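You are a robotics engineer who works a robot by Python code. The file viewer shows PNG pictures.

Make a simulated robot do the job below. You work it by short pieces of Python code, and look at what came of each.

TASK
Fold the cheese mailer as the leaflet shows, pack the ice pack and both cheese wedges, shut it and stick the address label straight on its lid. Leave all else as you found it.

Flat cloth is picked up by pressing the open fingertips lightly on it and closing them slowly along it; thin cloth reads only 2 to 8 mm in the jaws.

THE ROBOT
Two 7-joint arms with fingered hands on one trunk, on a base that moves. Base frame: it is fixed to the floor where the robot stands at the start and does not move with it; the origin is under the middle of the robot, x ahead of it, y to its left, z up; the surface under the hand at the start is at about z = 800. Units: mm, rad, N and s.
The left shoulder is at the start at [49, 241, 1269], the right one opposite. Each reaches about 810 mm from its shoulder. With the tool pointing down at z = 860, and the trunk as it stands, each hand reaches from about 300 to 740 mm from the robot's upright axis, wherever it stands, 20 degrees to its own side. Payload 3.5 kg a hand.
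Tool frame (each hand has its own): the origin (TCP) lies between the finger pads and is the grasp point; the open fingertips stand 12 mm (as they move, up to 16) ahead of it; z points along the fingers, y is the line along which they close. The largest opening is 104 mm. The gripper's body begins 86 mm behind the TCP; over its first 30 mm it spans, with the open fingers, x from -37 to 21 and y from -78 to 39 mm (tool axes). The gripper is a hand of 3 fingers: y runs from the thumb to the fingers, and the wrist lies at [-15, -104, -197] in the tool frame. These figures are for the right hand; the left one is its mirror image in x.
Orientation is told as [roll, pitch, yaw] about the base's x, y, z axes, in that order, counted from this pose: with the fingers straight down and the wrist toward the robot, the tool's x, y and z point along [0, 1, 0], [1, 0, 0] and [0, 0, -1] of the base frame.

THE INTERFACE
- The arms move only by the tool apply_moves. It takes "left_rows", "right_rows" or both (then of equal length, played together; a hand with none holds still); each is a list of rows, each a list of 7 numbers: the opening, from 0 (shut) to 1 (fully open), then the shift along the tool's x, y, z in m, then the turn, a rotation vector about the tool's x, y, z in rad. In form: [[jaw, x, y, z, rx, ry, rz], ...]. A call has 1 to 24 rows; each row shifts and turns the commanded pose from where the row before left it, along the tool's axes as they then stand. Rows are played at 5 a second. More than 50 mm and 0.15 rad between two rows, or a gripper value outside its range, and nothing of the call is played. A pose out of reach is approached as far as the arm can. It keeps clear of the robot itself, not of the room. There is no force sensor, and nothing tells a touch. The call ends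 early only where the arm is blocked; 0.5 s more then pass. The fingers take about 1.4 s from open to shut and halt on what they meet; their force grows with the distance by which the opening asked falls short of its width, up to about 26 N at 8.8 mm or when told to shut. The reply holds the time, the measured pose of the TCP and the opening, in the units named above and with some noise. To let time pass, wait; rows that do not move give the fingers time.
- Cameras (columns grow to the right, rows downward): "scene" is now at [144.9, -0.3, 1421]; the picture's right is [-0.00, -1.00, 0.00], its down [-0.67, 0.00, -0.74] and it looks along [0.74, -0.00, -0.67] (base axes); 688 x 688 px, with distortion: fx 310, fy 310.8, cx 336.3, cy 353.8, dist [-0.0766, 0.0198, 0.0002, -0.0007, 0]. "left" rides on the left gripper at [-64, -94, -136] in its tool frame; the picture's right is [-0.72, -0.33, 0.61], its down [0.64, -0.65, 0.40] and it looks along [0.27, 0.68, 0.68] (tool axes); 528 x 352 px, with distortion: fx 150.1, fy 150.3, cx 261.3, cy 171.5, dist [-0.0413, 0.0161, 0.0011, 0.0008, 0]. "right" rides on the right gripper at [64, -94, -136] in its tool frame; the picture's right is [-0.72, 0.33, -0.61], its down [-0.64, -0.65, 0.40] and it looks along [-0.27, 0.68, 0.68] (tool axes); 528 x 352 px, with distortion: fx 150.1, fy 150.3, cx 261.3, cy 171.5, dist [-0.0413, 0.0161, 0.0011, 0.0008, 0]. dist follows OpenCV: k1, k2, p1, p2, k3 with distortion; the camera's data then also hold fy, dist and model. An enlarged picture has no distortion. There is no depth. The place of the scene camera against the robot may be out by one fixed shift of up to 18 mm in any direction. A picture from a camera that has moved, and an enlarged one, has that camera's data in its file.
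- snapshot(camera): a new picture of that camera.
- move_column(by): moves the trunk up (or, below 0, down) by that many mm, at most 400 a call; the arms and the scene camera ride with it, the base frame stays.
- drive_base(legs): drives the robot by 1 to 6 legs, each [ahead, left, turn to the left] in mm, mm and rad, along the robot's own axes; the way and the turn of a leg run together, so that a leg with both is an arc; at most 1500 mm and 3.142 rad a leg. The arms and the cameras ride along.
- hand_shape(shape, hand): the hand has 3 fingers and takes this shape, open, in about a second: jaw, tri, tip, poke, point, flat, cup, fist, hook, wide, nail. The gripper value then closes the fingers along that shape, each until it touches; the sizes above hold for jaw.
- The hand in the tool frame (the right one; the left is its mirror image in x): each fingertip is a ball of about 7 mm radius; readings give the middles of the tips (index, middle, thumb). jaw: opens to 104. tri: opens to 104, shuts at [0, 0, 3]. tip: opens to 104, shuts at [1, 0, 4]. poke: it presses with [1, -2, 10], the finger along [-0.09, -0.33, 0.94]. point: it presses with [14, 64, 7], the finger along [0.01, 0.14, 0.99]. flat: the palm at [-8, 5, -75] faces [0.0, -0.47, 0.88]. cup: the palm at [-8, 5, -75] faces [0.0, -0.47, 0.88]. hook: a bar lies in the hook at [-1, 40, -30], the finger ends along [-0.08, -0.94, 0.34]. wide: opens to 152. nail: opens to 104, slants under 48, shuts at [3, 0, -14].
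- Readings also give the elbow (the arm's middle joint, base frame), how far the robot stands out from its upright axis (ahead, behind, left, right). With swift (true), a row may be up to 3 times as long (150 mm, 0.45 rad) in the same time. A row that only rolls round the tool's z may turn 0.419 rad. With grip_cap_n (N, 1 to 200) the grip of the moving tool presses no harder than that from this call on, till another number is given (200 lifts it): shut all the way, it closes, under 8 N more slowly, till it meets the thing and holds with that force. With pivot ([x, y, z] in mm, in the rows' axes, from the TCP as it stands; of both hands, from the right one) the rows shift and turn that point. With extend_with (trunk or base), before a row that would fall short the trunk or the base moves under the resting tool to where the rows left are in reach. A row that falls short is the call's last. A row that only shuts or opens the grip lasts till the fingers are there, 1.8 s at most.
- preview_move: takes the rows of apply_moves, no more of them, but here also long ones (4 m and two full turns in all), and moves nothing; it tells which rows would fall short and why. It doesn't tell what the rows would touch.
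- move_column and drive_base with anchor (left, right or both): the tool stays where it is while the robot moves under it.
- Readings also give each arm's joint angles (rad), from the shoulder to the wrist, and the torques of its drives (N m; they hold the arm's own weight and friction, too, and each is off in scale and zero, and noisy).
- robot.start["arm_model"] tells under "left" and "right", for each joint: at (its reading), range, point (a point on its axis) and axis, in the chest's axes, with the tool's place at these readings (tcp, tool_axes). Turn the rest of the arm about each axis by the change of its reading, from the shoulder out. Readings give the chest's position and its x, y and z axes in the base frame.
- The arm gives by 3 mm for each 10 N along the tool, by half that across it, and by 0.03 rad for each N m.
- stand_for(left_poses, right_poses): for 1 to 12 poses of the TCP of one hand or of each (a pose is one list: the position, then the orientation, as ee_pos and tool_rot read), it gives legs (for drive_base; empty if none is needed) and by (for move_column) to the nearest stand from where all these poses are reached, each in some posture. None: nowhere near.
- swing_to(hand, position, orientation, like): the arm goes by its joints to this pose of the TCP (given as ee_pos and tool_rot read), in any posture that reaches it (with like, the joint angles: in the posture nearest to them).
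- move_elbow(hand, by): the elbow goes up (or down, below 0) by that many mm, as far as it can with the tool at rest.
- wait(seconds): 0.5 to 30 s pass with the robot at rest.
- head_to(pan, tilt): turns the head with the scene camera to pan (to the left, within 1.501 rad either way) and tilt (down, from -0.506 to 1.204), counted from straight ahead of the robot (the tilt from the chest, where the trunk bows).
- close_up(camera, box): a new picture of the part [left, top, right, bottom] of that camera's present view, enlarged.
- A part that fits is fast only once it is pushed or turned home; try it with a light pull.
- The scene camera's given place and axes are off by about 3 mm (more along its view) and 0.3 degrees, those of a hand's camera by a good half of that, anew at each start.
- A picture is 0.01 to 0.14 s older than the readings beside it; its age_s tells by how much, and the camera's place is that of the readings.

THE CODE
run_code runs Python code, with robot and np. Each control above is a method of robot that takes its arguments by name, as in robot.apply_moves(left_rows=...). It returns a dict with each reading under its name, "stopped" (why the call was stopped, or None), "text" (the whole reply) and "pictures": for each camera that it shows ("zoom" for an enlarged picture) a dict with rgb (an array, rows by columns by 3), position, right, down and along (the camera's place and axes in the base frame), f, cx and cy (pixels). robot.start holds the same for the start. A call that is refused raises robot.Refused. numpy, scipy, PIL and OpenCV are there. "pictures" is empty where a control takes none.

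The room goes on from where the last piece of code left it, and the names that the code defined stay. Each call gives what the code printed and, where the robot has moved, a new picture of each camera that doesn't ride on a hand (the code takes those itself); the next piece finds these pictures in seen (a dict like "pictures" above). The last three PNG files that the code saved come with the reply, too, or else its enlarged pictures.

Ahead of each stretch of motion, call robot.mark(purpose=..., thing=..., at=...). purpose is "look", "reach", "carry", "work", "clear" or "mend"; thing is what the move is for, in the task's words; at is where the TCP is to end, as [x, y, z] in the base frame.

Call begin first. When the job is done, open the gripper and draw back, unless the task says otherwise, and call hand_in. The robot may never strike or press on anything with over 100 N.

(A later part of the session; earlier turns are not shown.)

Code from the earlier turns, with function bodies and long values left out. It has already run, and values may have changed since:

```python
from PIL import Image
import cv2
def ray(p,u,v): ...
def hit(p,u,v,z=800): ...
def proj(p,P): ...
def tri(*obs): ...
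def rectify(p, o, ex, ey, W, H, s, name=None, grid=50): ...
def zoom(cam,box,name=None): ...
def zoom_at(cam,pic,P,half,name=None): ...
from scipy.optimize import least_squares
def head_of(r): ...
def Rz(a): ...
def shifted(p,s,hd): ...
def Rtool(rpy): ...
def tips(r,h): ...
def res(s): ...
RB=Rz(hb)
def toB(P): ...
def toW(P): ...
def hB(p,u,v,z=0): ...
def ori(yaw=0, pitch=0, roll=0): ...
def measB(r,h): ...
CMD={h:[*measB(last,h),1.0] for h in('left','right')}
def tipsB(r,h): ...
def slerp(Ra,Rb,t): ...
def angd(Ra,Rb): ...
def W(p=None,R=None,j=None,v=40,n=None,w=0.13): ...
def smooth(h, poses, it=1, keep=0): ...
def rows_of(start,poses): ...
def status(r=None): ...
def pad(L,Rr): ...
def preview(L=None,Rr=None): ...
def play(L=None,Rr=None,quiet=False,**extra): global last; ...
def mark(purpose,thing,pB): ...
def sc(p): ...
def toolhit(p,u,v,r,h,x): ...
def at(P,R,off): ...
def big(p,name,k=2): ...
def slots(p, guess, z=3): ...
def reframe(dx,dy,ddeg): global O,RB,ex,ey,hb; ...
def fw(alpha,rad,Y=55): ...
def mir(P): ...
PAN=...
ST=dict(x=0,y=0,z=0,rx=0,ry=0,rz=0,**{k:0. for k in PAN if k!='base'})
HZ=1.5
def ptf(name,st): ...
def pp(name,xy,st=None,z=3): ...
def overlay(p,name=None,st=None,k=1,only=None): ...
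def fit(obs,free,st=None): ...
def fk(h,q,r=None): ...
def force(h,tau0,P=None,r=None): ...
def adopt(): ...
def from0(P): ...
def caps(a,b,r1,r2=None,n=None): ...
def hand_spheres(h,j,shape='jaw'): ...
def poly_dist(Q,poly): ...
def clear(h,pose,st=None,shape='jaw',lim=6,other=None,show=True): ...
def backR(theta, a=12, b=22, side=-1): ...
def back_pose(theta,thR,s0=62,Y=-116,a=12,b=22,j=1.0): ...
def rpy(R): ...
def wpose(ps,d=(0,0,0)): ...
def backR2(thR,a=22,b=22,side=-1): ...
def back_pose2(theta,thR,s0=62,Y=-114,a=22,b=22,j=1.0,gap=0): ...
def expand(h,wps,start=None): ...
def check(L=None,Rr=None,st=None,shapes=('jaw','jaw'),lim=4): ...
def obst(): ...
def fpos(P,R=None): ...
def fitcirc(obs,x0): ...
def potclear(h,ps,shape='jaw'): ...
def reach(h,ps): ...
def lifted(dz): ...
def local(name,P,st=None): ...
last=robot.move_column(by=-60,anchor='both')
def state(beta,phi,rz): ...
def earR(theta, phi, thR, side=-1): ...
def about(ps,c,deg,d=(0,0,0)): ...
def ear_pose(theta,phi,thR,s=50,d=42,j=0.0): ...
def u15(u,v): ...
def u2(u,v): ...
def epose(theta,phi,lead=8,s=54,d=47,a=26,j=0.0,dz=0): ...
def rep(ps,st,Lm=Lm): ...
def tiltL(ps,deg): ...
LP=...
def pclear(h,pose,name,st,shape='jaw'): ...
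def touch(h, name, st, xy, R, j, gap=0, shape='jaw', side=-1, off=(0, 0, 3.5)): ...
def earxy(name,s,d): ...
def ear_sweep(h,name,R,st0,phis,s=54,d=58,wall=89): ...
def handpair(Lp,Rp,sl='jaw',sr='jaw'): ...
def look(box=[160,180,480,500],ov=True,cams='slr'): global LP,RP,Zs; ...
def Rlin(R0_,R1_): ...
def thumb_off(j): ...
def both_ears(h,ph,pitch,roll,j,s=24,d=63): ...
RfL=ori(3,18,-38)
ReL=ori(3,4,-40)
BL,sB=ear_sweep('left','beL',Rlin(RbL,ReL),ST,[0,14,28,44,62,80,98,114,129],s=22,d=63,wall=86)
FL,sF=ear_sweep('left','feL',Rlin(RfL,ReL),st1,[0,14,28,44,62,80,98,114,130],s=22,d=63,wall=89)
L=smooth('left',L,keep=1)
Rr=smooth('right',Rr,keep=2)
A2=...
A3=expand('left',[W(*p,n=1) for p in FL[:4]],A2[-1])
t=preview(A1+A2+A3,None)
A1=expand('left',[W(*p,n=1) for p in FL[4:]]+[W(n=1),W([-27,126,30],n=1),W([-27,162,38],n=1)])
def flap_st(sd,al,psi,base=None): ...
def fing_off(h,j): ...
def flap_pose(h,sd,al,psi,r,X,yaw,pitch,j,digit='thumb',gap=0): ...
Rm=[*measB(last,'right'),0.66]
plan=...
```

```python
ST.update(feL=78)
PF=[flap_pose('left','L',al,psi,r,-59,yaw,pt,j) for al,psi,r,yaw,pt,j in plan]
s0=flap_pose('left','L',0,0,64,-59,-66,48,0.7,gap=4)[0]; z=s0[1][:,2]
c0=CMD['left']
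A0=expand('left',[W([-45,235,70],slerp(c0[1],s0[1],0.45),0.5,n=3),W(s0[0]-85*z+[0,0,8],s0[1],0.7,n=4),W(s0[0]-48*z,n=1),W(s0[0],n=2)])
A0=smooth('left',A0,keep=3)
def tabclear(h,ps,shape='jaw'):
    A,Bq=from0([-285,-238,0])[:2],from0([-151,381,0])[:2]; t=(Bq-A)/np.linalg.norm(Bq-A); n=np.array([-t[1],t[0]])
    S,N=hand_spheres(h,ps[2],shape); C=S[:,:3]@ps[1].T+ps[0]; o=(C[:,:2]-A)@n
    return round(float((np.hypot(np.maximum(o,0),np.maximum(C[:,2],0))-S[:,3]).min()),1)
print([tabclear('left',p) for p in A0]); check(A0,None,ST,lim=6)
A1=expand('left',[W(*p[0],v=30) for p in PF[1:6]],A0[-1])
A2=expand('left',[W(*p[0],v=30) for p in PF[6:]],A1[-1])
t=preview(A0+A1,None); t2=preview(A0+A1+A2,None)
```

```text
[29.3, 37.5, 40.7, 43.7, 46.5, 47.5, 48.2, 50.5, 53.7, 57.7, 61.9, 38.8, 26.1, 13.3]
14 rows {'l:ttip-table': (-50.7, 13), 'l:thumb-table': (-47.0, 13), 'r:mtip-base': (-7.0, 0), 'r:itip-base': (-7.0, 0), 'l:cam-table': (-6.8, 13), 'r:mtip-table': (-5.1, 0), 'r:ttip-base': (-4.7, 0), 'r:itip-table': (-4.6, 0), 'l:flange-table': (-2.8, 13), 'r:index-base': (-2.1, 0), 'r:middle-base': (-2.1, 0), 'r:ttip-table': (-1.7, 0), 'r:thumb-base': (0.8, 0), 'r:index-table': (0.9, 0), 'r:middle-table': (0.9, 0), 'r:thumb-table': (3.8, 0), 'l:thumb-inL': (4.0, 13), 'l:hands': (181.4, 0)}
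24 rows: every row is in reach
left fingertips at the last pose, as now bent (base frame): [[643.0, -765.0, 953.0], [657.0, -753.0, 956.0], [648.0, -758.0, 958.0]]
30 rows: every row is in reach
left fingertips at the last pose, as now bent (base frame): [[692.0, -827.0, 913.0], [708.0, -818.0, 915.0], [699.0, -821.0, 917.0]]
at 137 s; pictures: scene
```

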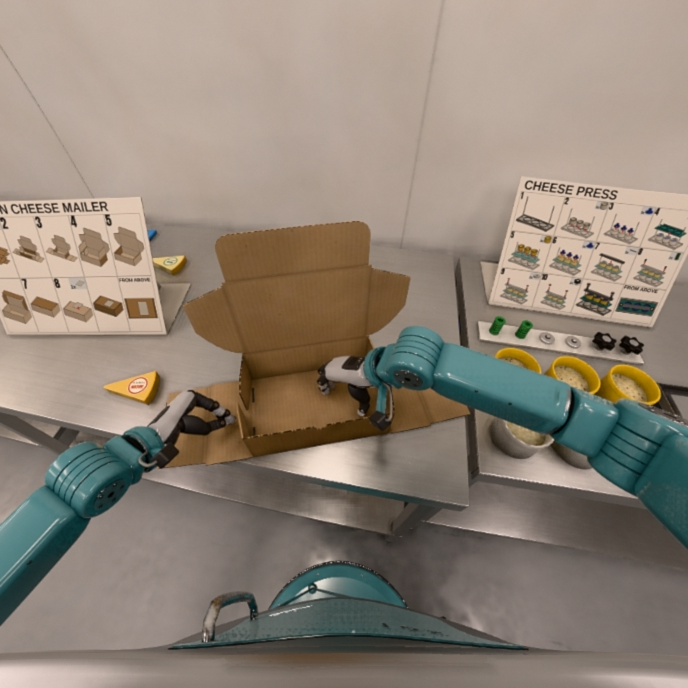

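```python
mark('reach','left side wall of the mailer',A0[-1][0]); play(A0,None)
LP0=robot.snapshot(camera='left')['pictures']['left']; overlay(LP0,'l0.png',k=2)
e=measB(last,'left')[0]-CMD['left'][0]
if np.linalg.norm(e)<4.5:
    mark('work','left side wall of the mailer',A1[-1][0]); play(A1,None)
    ST.update(PF[5][1]); look([130,200,450,520],cams='sr')
```

```text
left tcp [-45.63 254.34 -11.5 ] err [ 2.27 -1.74 -2.13] rot err deg [0.07 0.24 0.08] gap 74.5 q [-0.08  0.99 -0.47  1.42 -0.15  0.94  0.78]
right tcp [ -8.42 -56.99  13.8 ] err [3.58 1.01 6.8 ] rot err deg [ 1.26 -1.27  0.15] gap 66.1 q [ 0.96  0.44 -1.27  1.68  0.77 -0.95  0.24]
left tcp [-50.73 151.36 156.3 ] err [ 3.09 -1.78 -1.14] rot err deg [-0.17  0.22  0.23] gap 43.4 q [ 0.2   1.34 -0.58  2.09 -0.31  0.48  1.3 ]
right tcp [ -8.35 -56.92  13.8 ] err [3.65 1.08 6.8 ] rot err deg [ 1.26 -1.27  0.15] gap 66.1 q [ 0.96  0.44 -1.27  1.68  0.77 -0.95  0.24]
at 143 s; pictures: scene, l0.png, s.png, r.png
```

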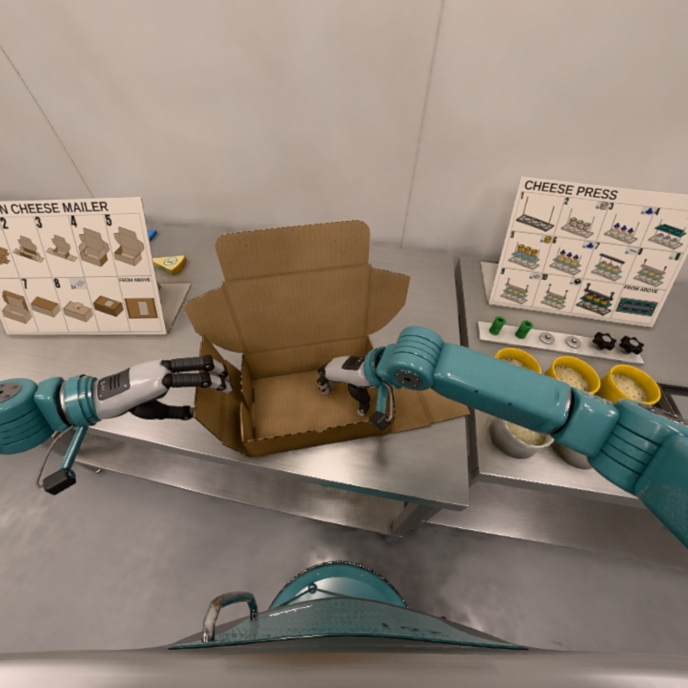

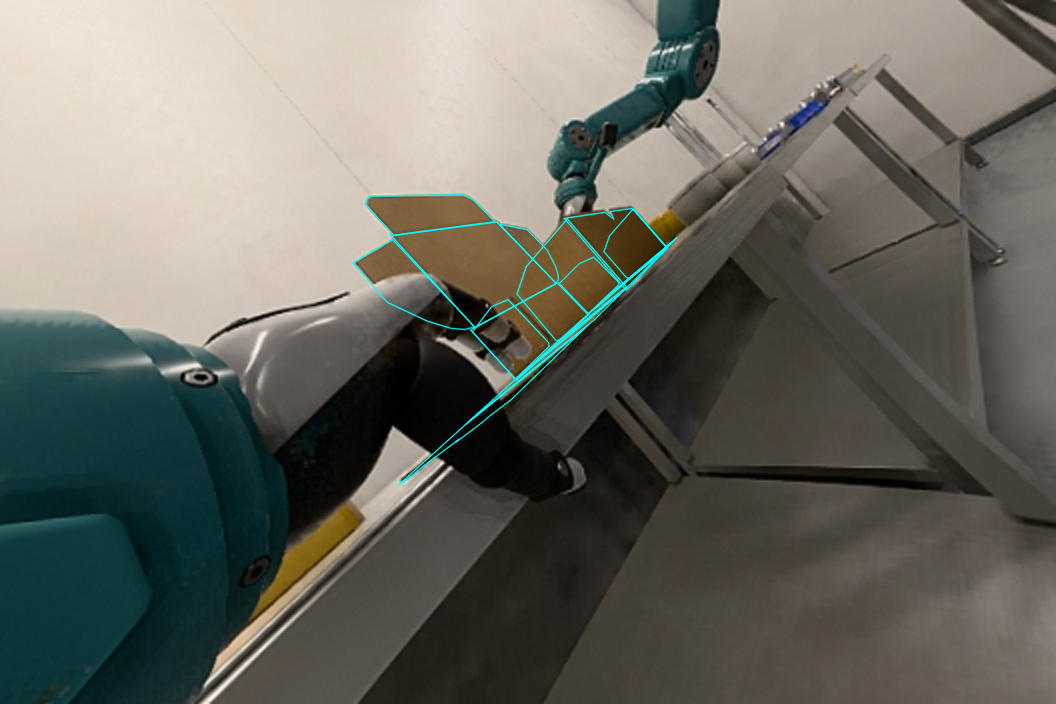

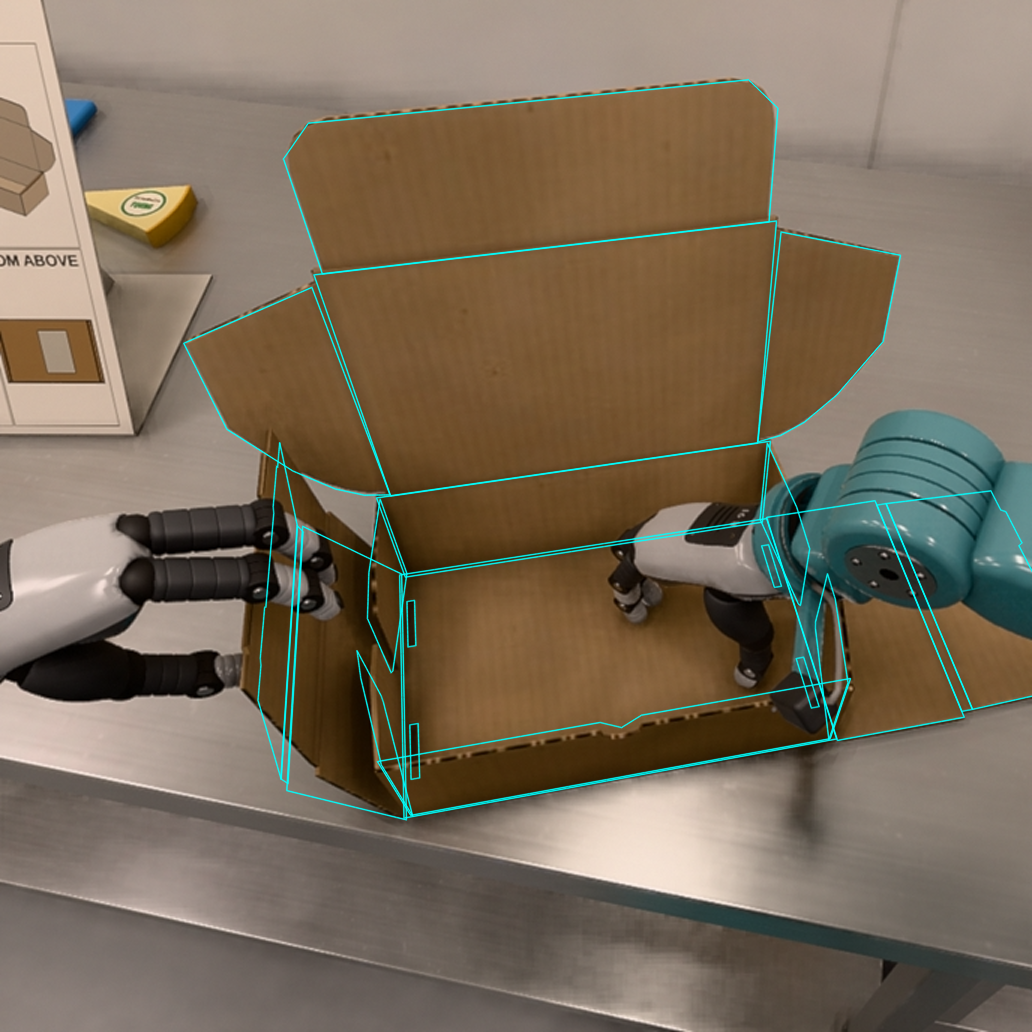

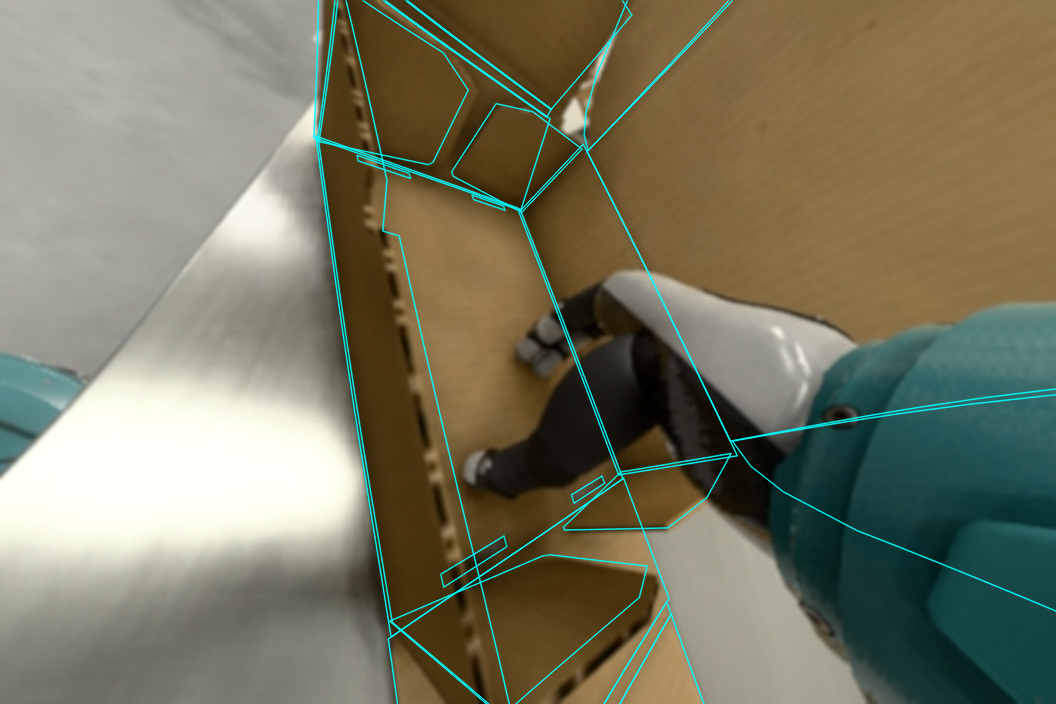

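```python
Z1=sc(zoom('scene',[185,320,295,470])); big(Z1,'s.png',1.5); big(LP,'l.png',2)
print(last['left_fingertips'], tipsB(last,'left').round(1), Z1['rgb'].shape)
```

```text
[[-4.9, 28.5, 4.0], [11.3, 31.6, 4.2], [0.3, -25.6, 3.4]] [[-50.  127.1 172.5]
 [-33.6 128.4 174.3]
 [-54.3 167.7 136.6]] (688, 688, 3)
at 143 s; pictures: s.png, l.png
```

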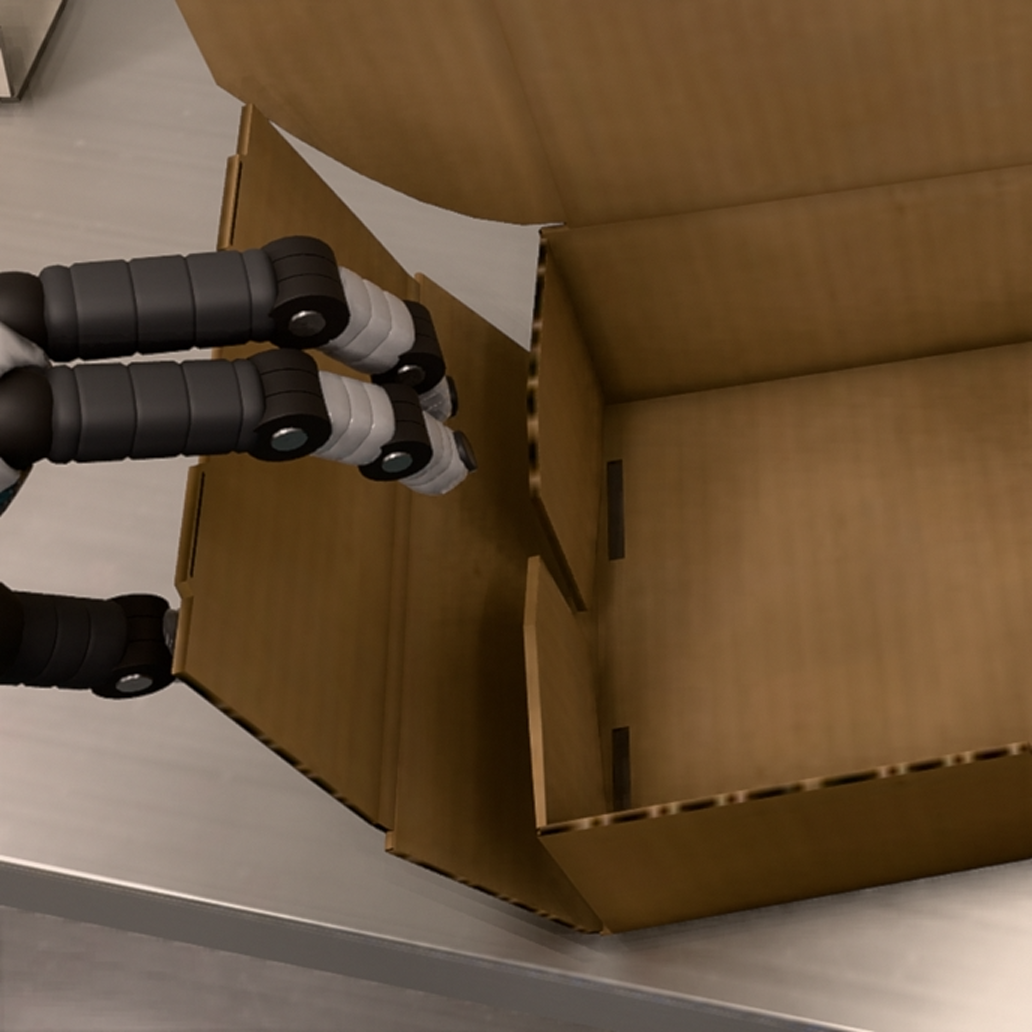

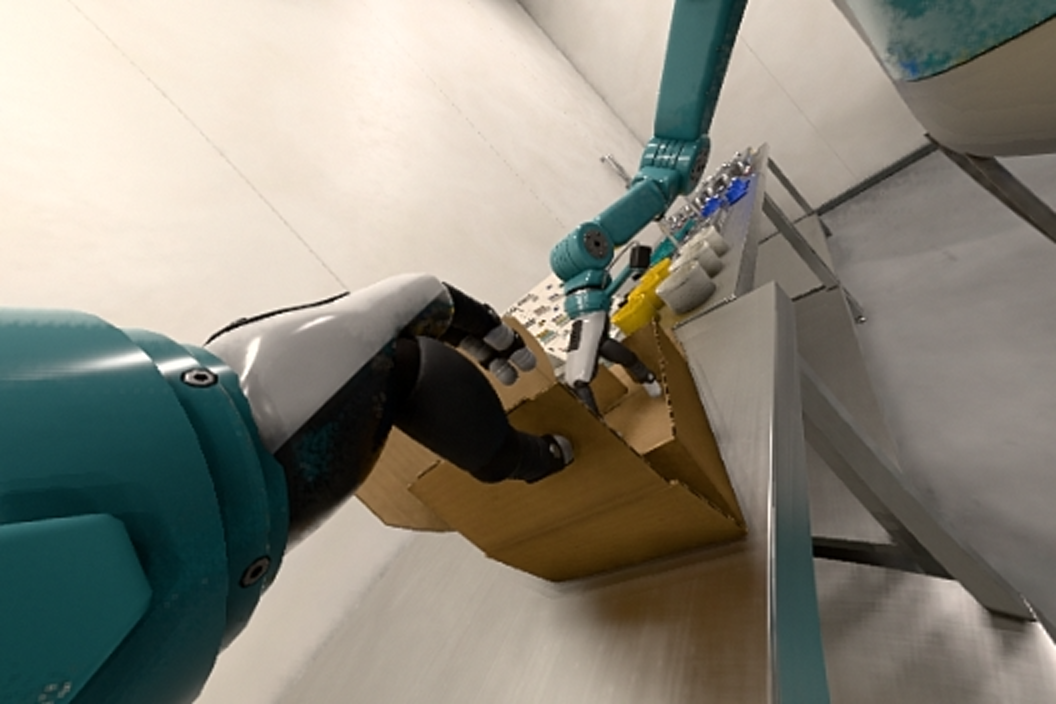

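```python
obs=[(Z1,u15(247,104),'inL',(79,296,1.5)),(Z1,u15(177,676),'inL',(-79,296,1.5)),(Z1,u15(418,274),'sideL',(86,210,1.5)),(Z1,u15(390,850),'sideL',(-86,210,1.5)),
(LP,u2(560,384),'inL',(-79,296,1.5)),(LP,u2(675,480),'sideL',(-86,210,1.5)),(Z1,u15(540,830),'front',(-165,125.5,1.5)),(Z1,u15(543,229),'back',(167,125.5,1.5)),(Z1,u15(534,558),'feL',(-148,205,1.5)),(Z1,u15(582,610),'beL',(89,204,1.5)),(Z1,u15(615,510),'base',(45,122,2))]
ST.update(topL=8,inL=8,sideL=66)
def fit2(obs,free,sd):
    def res(x):
        s=dict(ST); s.update(zip(free,x)); s['top'+sd]=s['in'+sd]; out=[]
        for p,(u,v),n,xy in obs:
            o,d=ray(p,u,v); w=toW(pp(n,xy,s))-o; out+=list(w-d*(w@d))
        return out
    f=least_squares(res,[ST[k_] for k_ in free]); ST.update(zip(free,[float(v) for v in f.x])); ST['top'+sd]=ST['in'+sd]
    print({k_:round(ST[k_],1) for k_ in free},'res',np.linalg.norm(np.array(res(f.x)).reshape(-1,3),axis=1))
fit2(obs,['sideL','inL','front','back','feL','beL'],'L')
print(local('inL',tipsB(last,'left'))-[0,217,0])
overlay(Z1,'s.png',k=1.5); overlay(LP,'l.png',k=2)
```

```text
{'sideL': 68.9, 'inL': 4.6, 'front': 86.6, 'back': 86.3, 'feL': 86.8, 'beL': 86.4} res [2.34 2.71 2.56 2.76 7.15 4.58 0.21 1.19 0.43 0.4  0.19]
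[[-49.97  79.93  52.23]
 [-33.64  82.03  51.3 ]
 [-54.35  53.25   5.08]]
at 143 s; pictures: s.png, l.png
```

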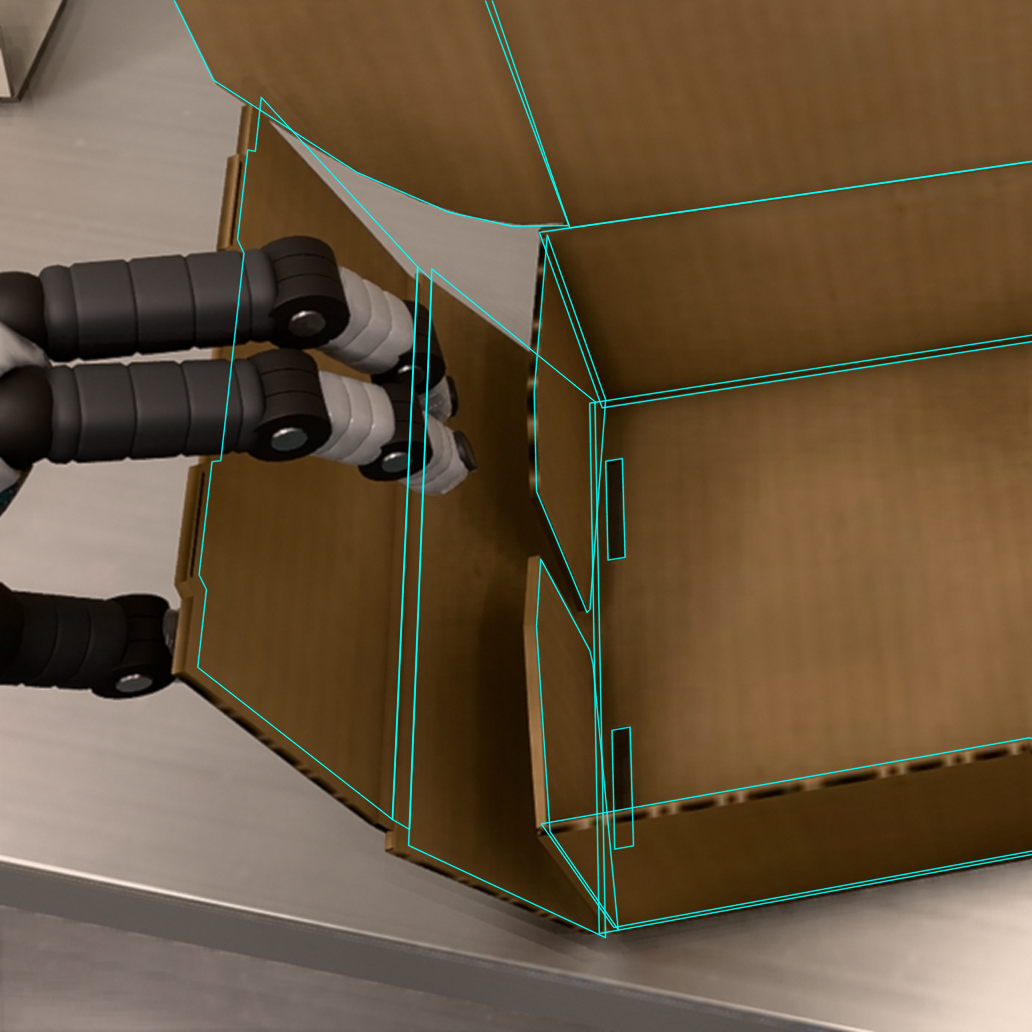

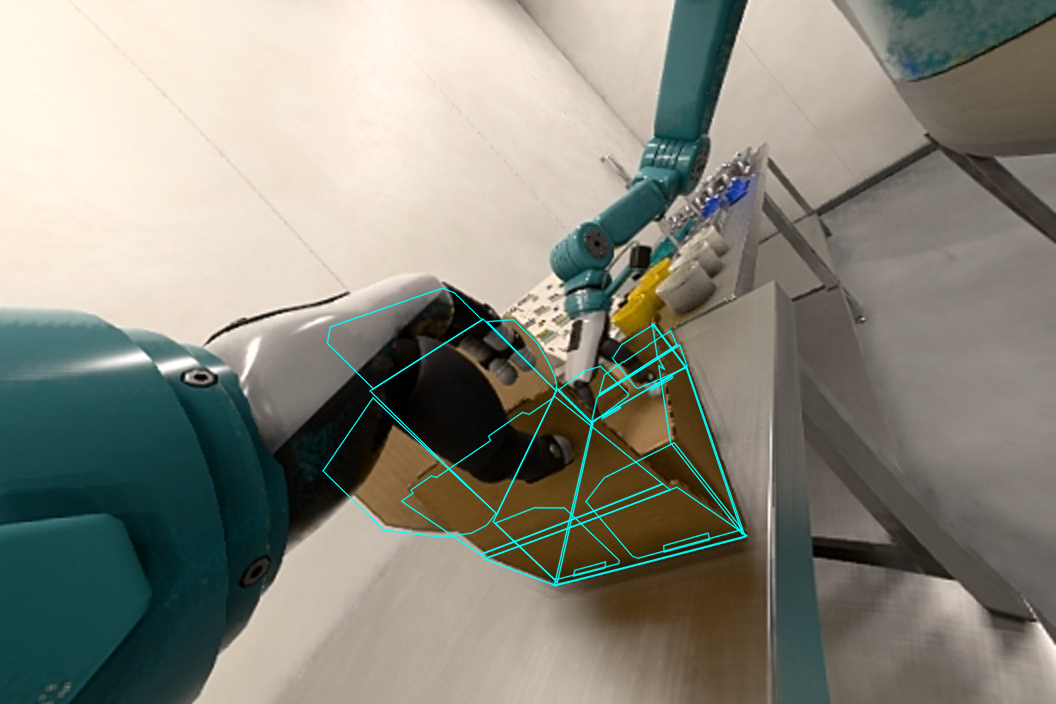

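```python
print(HZ)
Z2=zoom('left',[195,160,405,300]); big(Z2,'l.png',2)
Z3=zoom('right',[140,0,350,140]); big(Z3,'r.png',2)
```

```text
1.5
at 143 s; pictures: l.png, r.png
```

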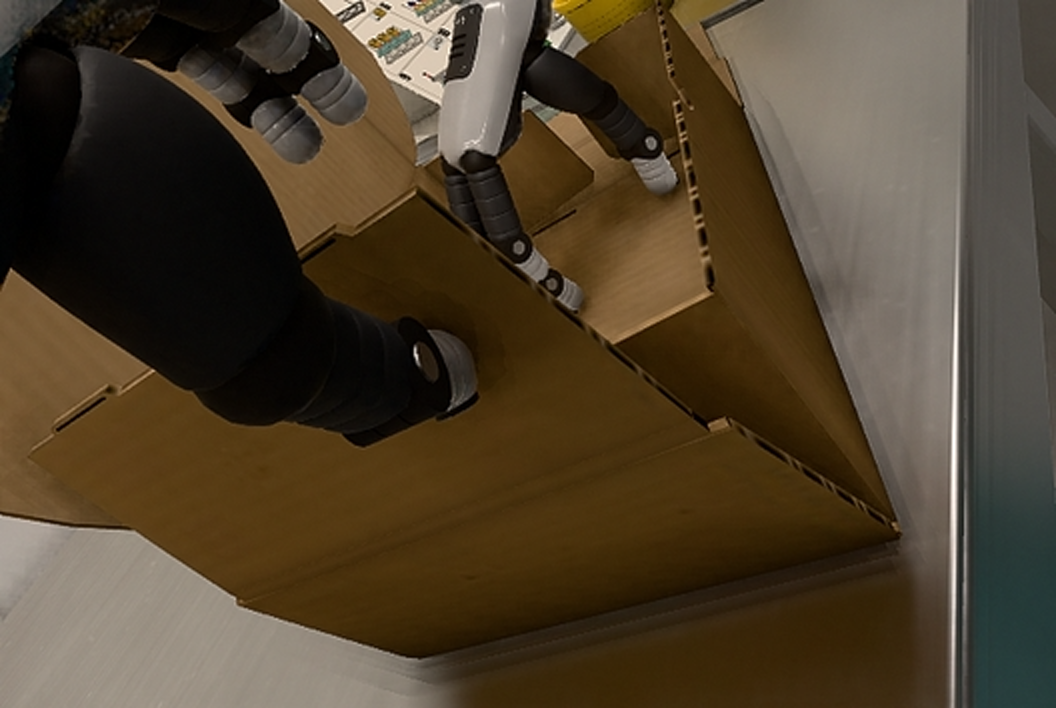

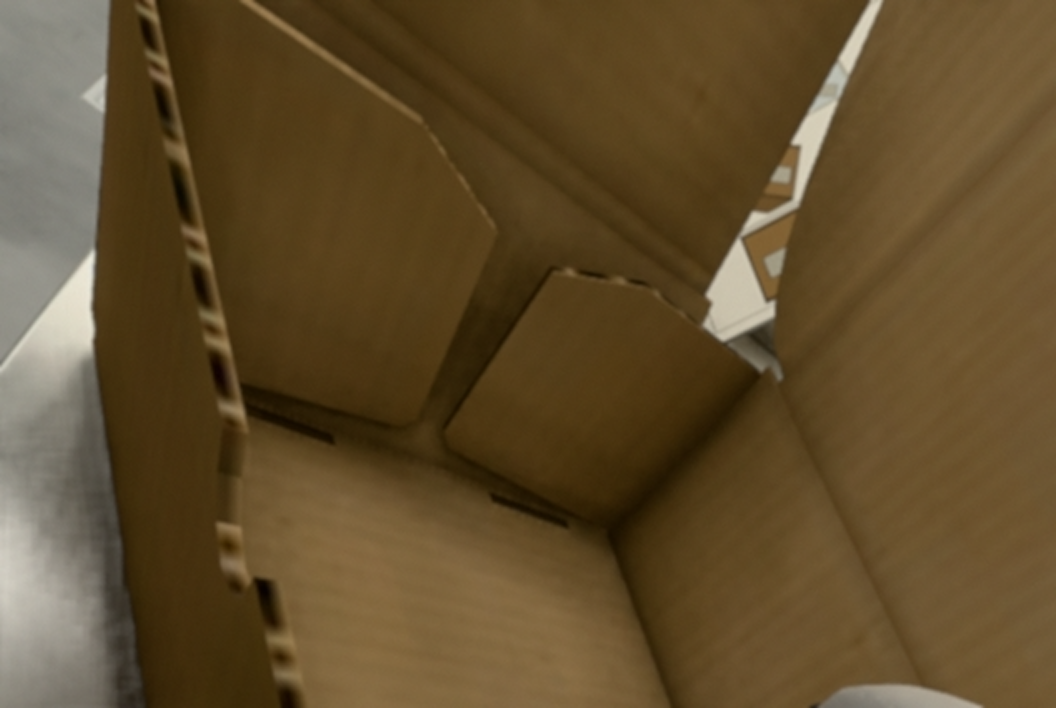

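```python
def T3(*o):
    X,r=tri(*[(p,*uv) for p,uv in o]); return toB(X).round(1),r
print('tip front',T3((Z2,u2(420,189)),(Z1,u15(177,676))))
print('wall front',T3((Z2,u2(729,421)),(Z1,u15(390,850))))
print('wall back',T3((Z2,u2(237,600)),(Z1,u15(418,274)),(Z3,u2(710,299))), T3((Z2,u2(237,600)),(Z3,u2(710,299))))
print('tip back',T3((Z2,u2(28,455)),(Z1,u15(247,104))))
print('front wall top left',T3((Z2,u2(711,289)),(Z1,u15(541,830))))
print('foot front',T3((Z2,u2(898,533)),(Z1,u15(601,932))))
print('thumb proj',(proj(Z2,tips(last,'left'))+.5)*2)
```

```text
tip front (array([-81.4, 178.3, 161.7]), [0.8, 0.8])
wall front (array([-88. , 160.3,  78.7]), [0.9, 0.9])
wall back (array([ 83.5, 159.6,  79. ]), [1.0, 0.4, 1.0]) (array([ 83.5, 159.3,  79. ]), [1.0, 1.0])
tip back (array([ 76.6, 177.8, 161.6]), [0.3, 0.3])
front wall top left (array([-92. , 124.8,  83.7]), [0.9, 0.9])
foot front (array([-86.8, 128. ,   4.8]), [1.1, 1.1])
thumb proj [[350.2  121.  ]
 [304.38 149.73]
 [415.9  310.07]]
at 143 s; pictures: none, as the robot has not moved
```

```python
p,R=measB(last,'left')
for nm,uv,x in (('thumb',(443,368),0),('index',(338,95),-5),('middle',(293,132),11)):
    o,d=ray(Z2,*u2(*uv)); o=R.T@(toB(o)-p); d=R.T@(RB.T@d); t=(x-o[0])/d[0]; q=o+t*d; t2=(3.5-o[2])/d[2]; q2=o+t2*d; print(nm,q.round(1),q2.round(1),(p+R@q2).round(1))
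r=robot.snapshot(camera='left'); print(r['text'][:1500])
```

```text
thumb [  0.  -39.4   3.2] [  0.1 -39.3   3.5] [-56.9 177.5 127.3]
index [-5.  38.5  4.2] [-5.3 37.8  3.5] [-48.8 120.6 179.1]
middle [11.  36.7  1.6] [12.  38.5  3.5] [-31.8 124.  179.5]
taken
at 143 s; pictures: none, as the robot has not moved
```

```python
ims=[]
for h,P_ in (('left',robot.snapshot(camera='left')['pictures']['left']),('right',robot.snapshot(camera='right')['pictures']['right'])):
    Z=zoom(h,[204,140,354,240] if h=='left' else [174,150,324,250]); im=cv2.resize(Z['rgb'],None,fx=2,fy=2,interpolation=cv2.INTER_CUBIC)
    T=tips(last,h)
    for q,t in zip((proj(Z,T)+.5)*2,T):
        dep=(t-Z['position'])@Z['along']; cv2.circle(im,(int(q[0]),int(q[1])),int(7*Z['f']*2/dep),(0,255,255),1)
    Image.fromarray(im).save(h+'.png'); print(last[h+'_fingertips'])
```

```text
[[-4.9, 28.5, 4.0], [11.3, 31.6, 4.2], [0.3, -25.6, 3.4]]
[[6.6, 40.0, 4.2], [-11.4, 39.6, 2.7], [-0.5, -41.7, 2.7]]
at 143 s; pictures: left.png, right.png
```

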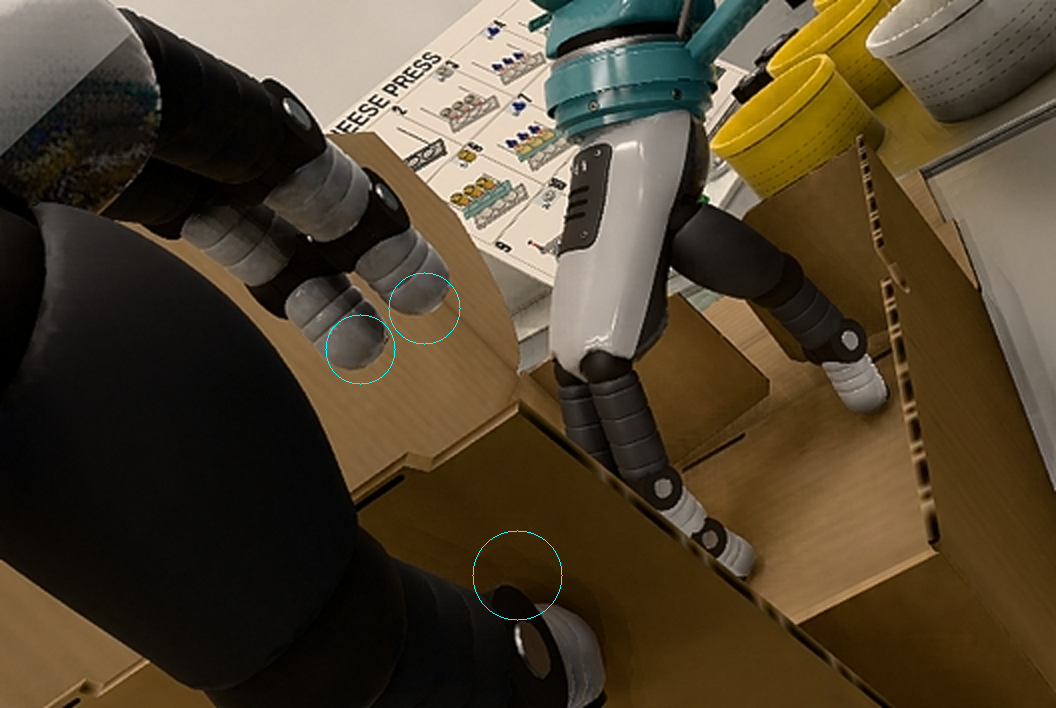

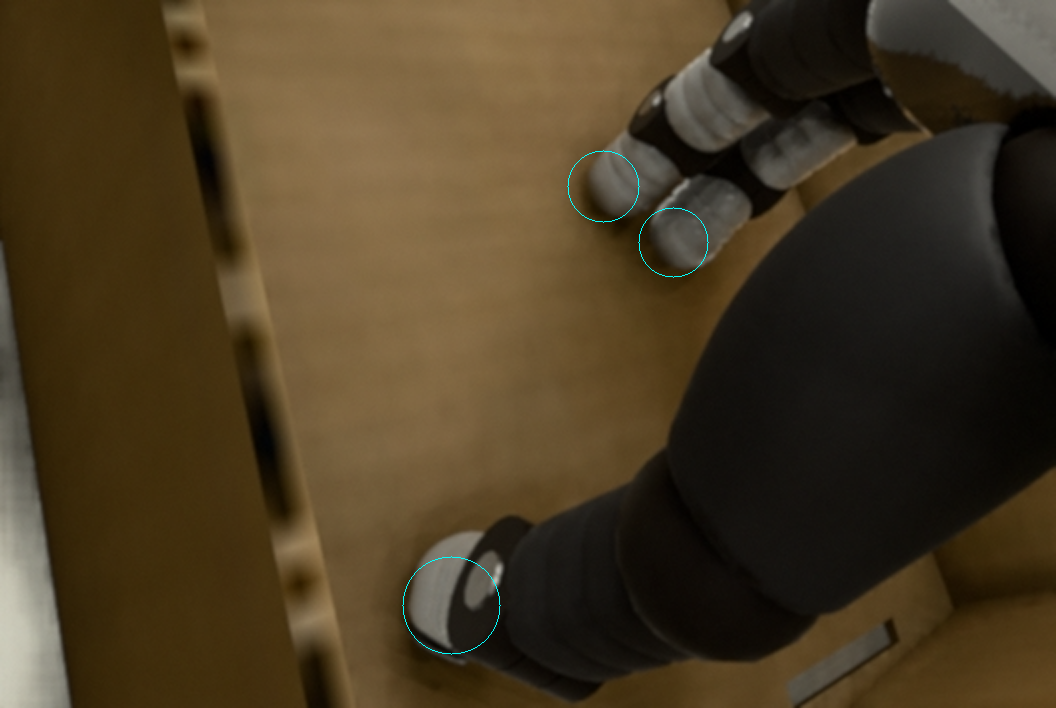

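```python
ST.update(sideL=67,topL=5.5,inL=5.5,x=-1.5)
def fpose2(h,sd,al,psi,r,X,yaw,pitch,j,digit='thumb',give=0,gap=0):
    ps,st=flap_pose(h,sd,al,psi,r,X,yaw,pitch,j,digit,gap); ps[0]=ps[0]+give*ps[1][:,1]; return ps,st
plan2=[(79,13,47,-81,40,0.5,5),(90,16,49,-85,38,0.5,6),(91,32,49,-88,38,0.5,6),(91,48,49,-90,38,0.5,5),(91,62,48,-90,38,0.48,4),(91,72,47,-90,38,0.34,3),(91,77,47,-90,36,0.16,2),(91,80,47,-90,32,0.0,0)]
P2=[]
for al,psi,r,yaw,pt,j,gv in plan2:
    ps,st=fpose2('left','L',al,psi,r,-55,yaw,pt,j,give=gv); P2.append((ps,st))
    print(al,psi,ps[0].round(),reach('left',ps),{k:v for k,v in clear('left',ps,st,'jaw',10,Rm,False).items() if 'table' not in k})
print(CMD['left'][0])
A2=expand('left',[W(*p[0],v=24) for p in P2]+[W(n=1)]); t=preview(A2,None)
```

```text
79 13 [-52. 125. 162.] 340 {'thumb-inL': -0.0, 'ttip-inL': -3.7, 'hands': 142.7}
90 16 [-54.  94. 165.] 341 {'thumb-inL': 0.9, 'ttip-inL': -3.5, 'hands': 119.3}
91 32 [-55.  77. 161.] 349 {'thumb-inL': 3.3, 'ttip-inL': -1.9, 'hands': 104.3}
91 48 [-57.  65. 153.] 358 {'thumb-inL': 5.2, 'ttip-inL': -0.2, 'hands': 90.7}
91 62 [-56.  58. 142.] 363 {'thumb-inL': 6.2, 'ttip-inL': 0.8, 'hands': 80.2}
91 72 [-56.  60. 129.] 369 {'thumb-inL': 6.2, 'ttip-inL': 1.1, 'hands': 78.7}
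91 77 [-56.  66. 119.] 371 {'thumb-inL': 5.9, 'ttip-inL': 0.8, 'hands': 82.7}
91 80 [-56.  73. 110.] 369 {'thumb-inL': 5.1, 'mtip-inL': 4.8, 'ttip-inL': 0.0, 'itip-inL': 5.3, 'hands': 90.9}
[-53.82 153.14 157.44]
11 rows: every row is in reach
left fingertips at the last pose, as now bent (base frame): [[714.0, -846.0, 923.0], [727.0, -835.0, 923.0], [675.0, -795.0, 884.0]]
at 143 s; pictures: scene
```

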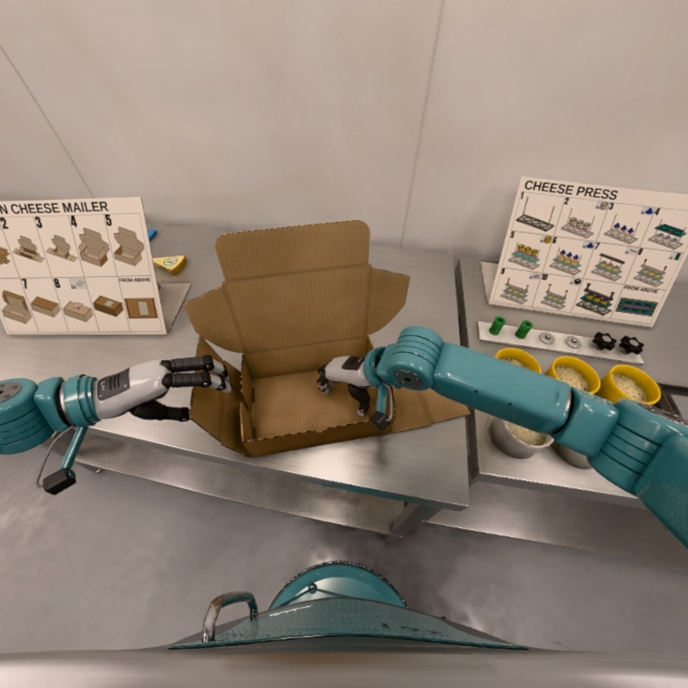

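```python
A2=expand('left',[W(*p[0],v=24) for p in P2[:5]])
mark('work','left side wall of the mailer',A2[-1][0]); play(A2,None)
ST.update(P2[4][1]); 
Z1=sc(zoom('scene',[205,320,335,450])); overlay(Z1,'s.png',k=1.5)
Z2=zoom('left',[175,130,415,290]); overlay(Z2,'l.png',k=2)
Z3=zoom('right',[130,0,370,160]); overlay(Z3,'r.png',k=2); print(last['left_fingertips'])
```

```text
left tcp [-54.67  58.12 141.9 ] err [ 1.83  0.01 -0.44] rot err deg [-0.04  0.14 -0.05] gap 50.0 q [ 0.74  1.04 -1.01  1.98 -0.85  0.56  1.8 ]
right tcp [ -8.35 -56.92  13.8 ] err [3.65 1.08 6.8 ] rot err deg [ 1.26 -1.27  0.15] gap 66.1 q [ 0.96  0.44 -1.27  1.68  0.77 -0.95  0.24]
[[-5.3, 31.9, 3.7], [11.3, 31.6, 4.2], [-0.4, -32.9, 2.1]]
at 145 s; pictures: scene, s.png, l.png, r.png
```

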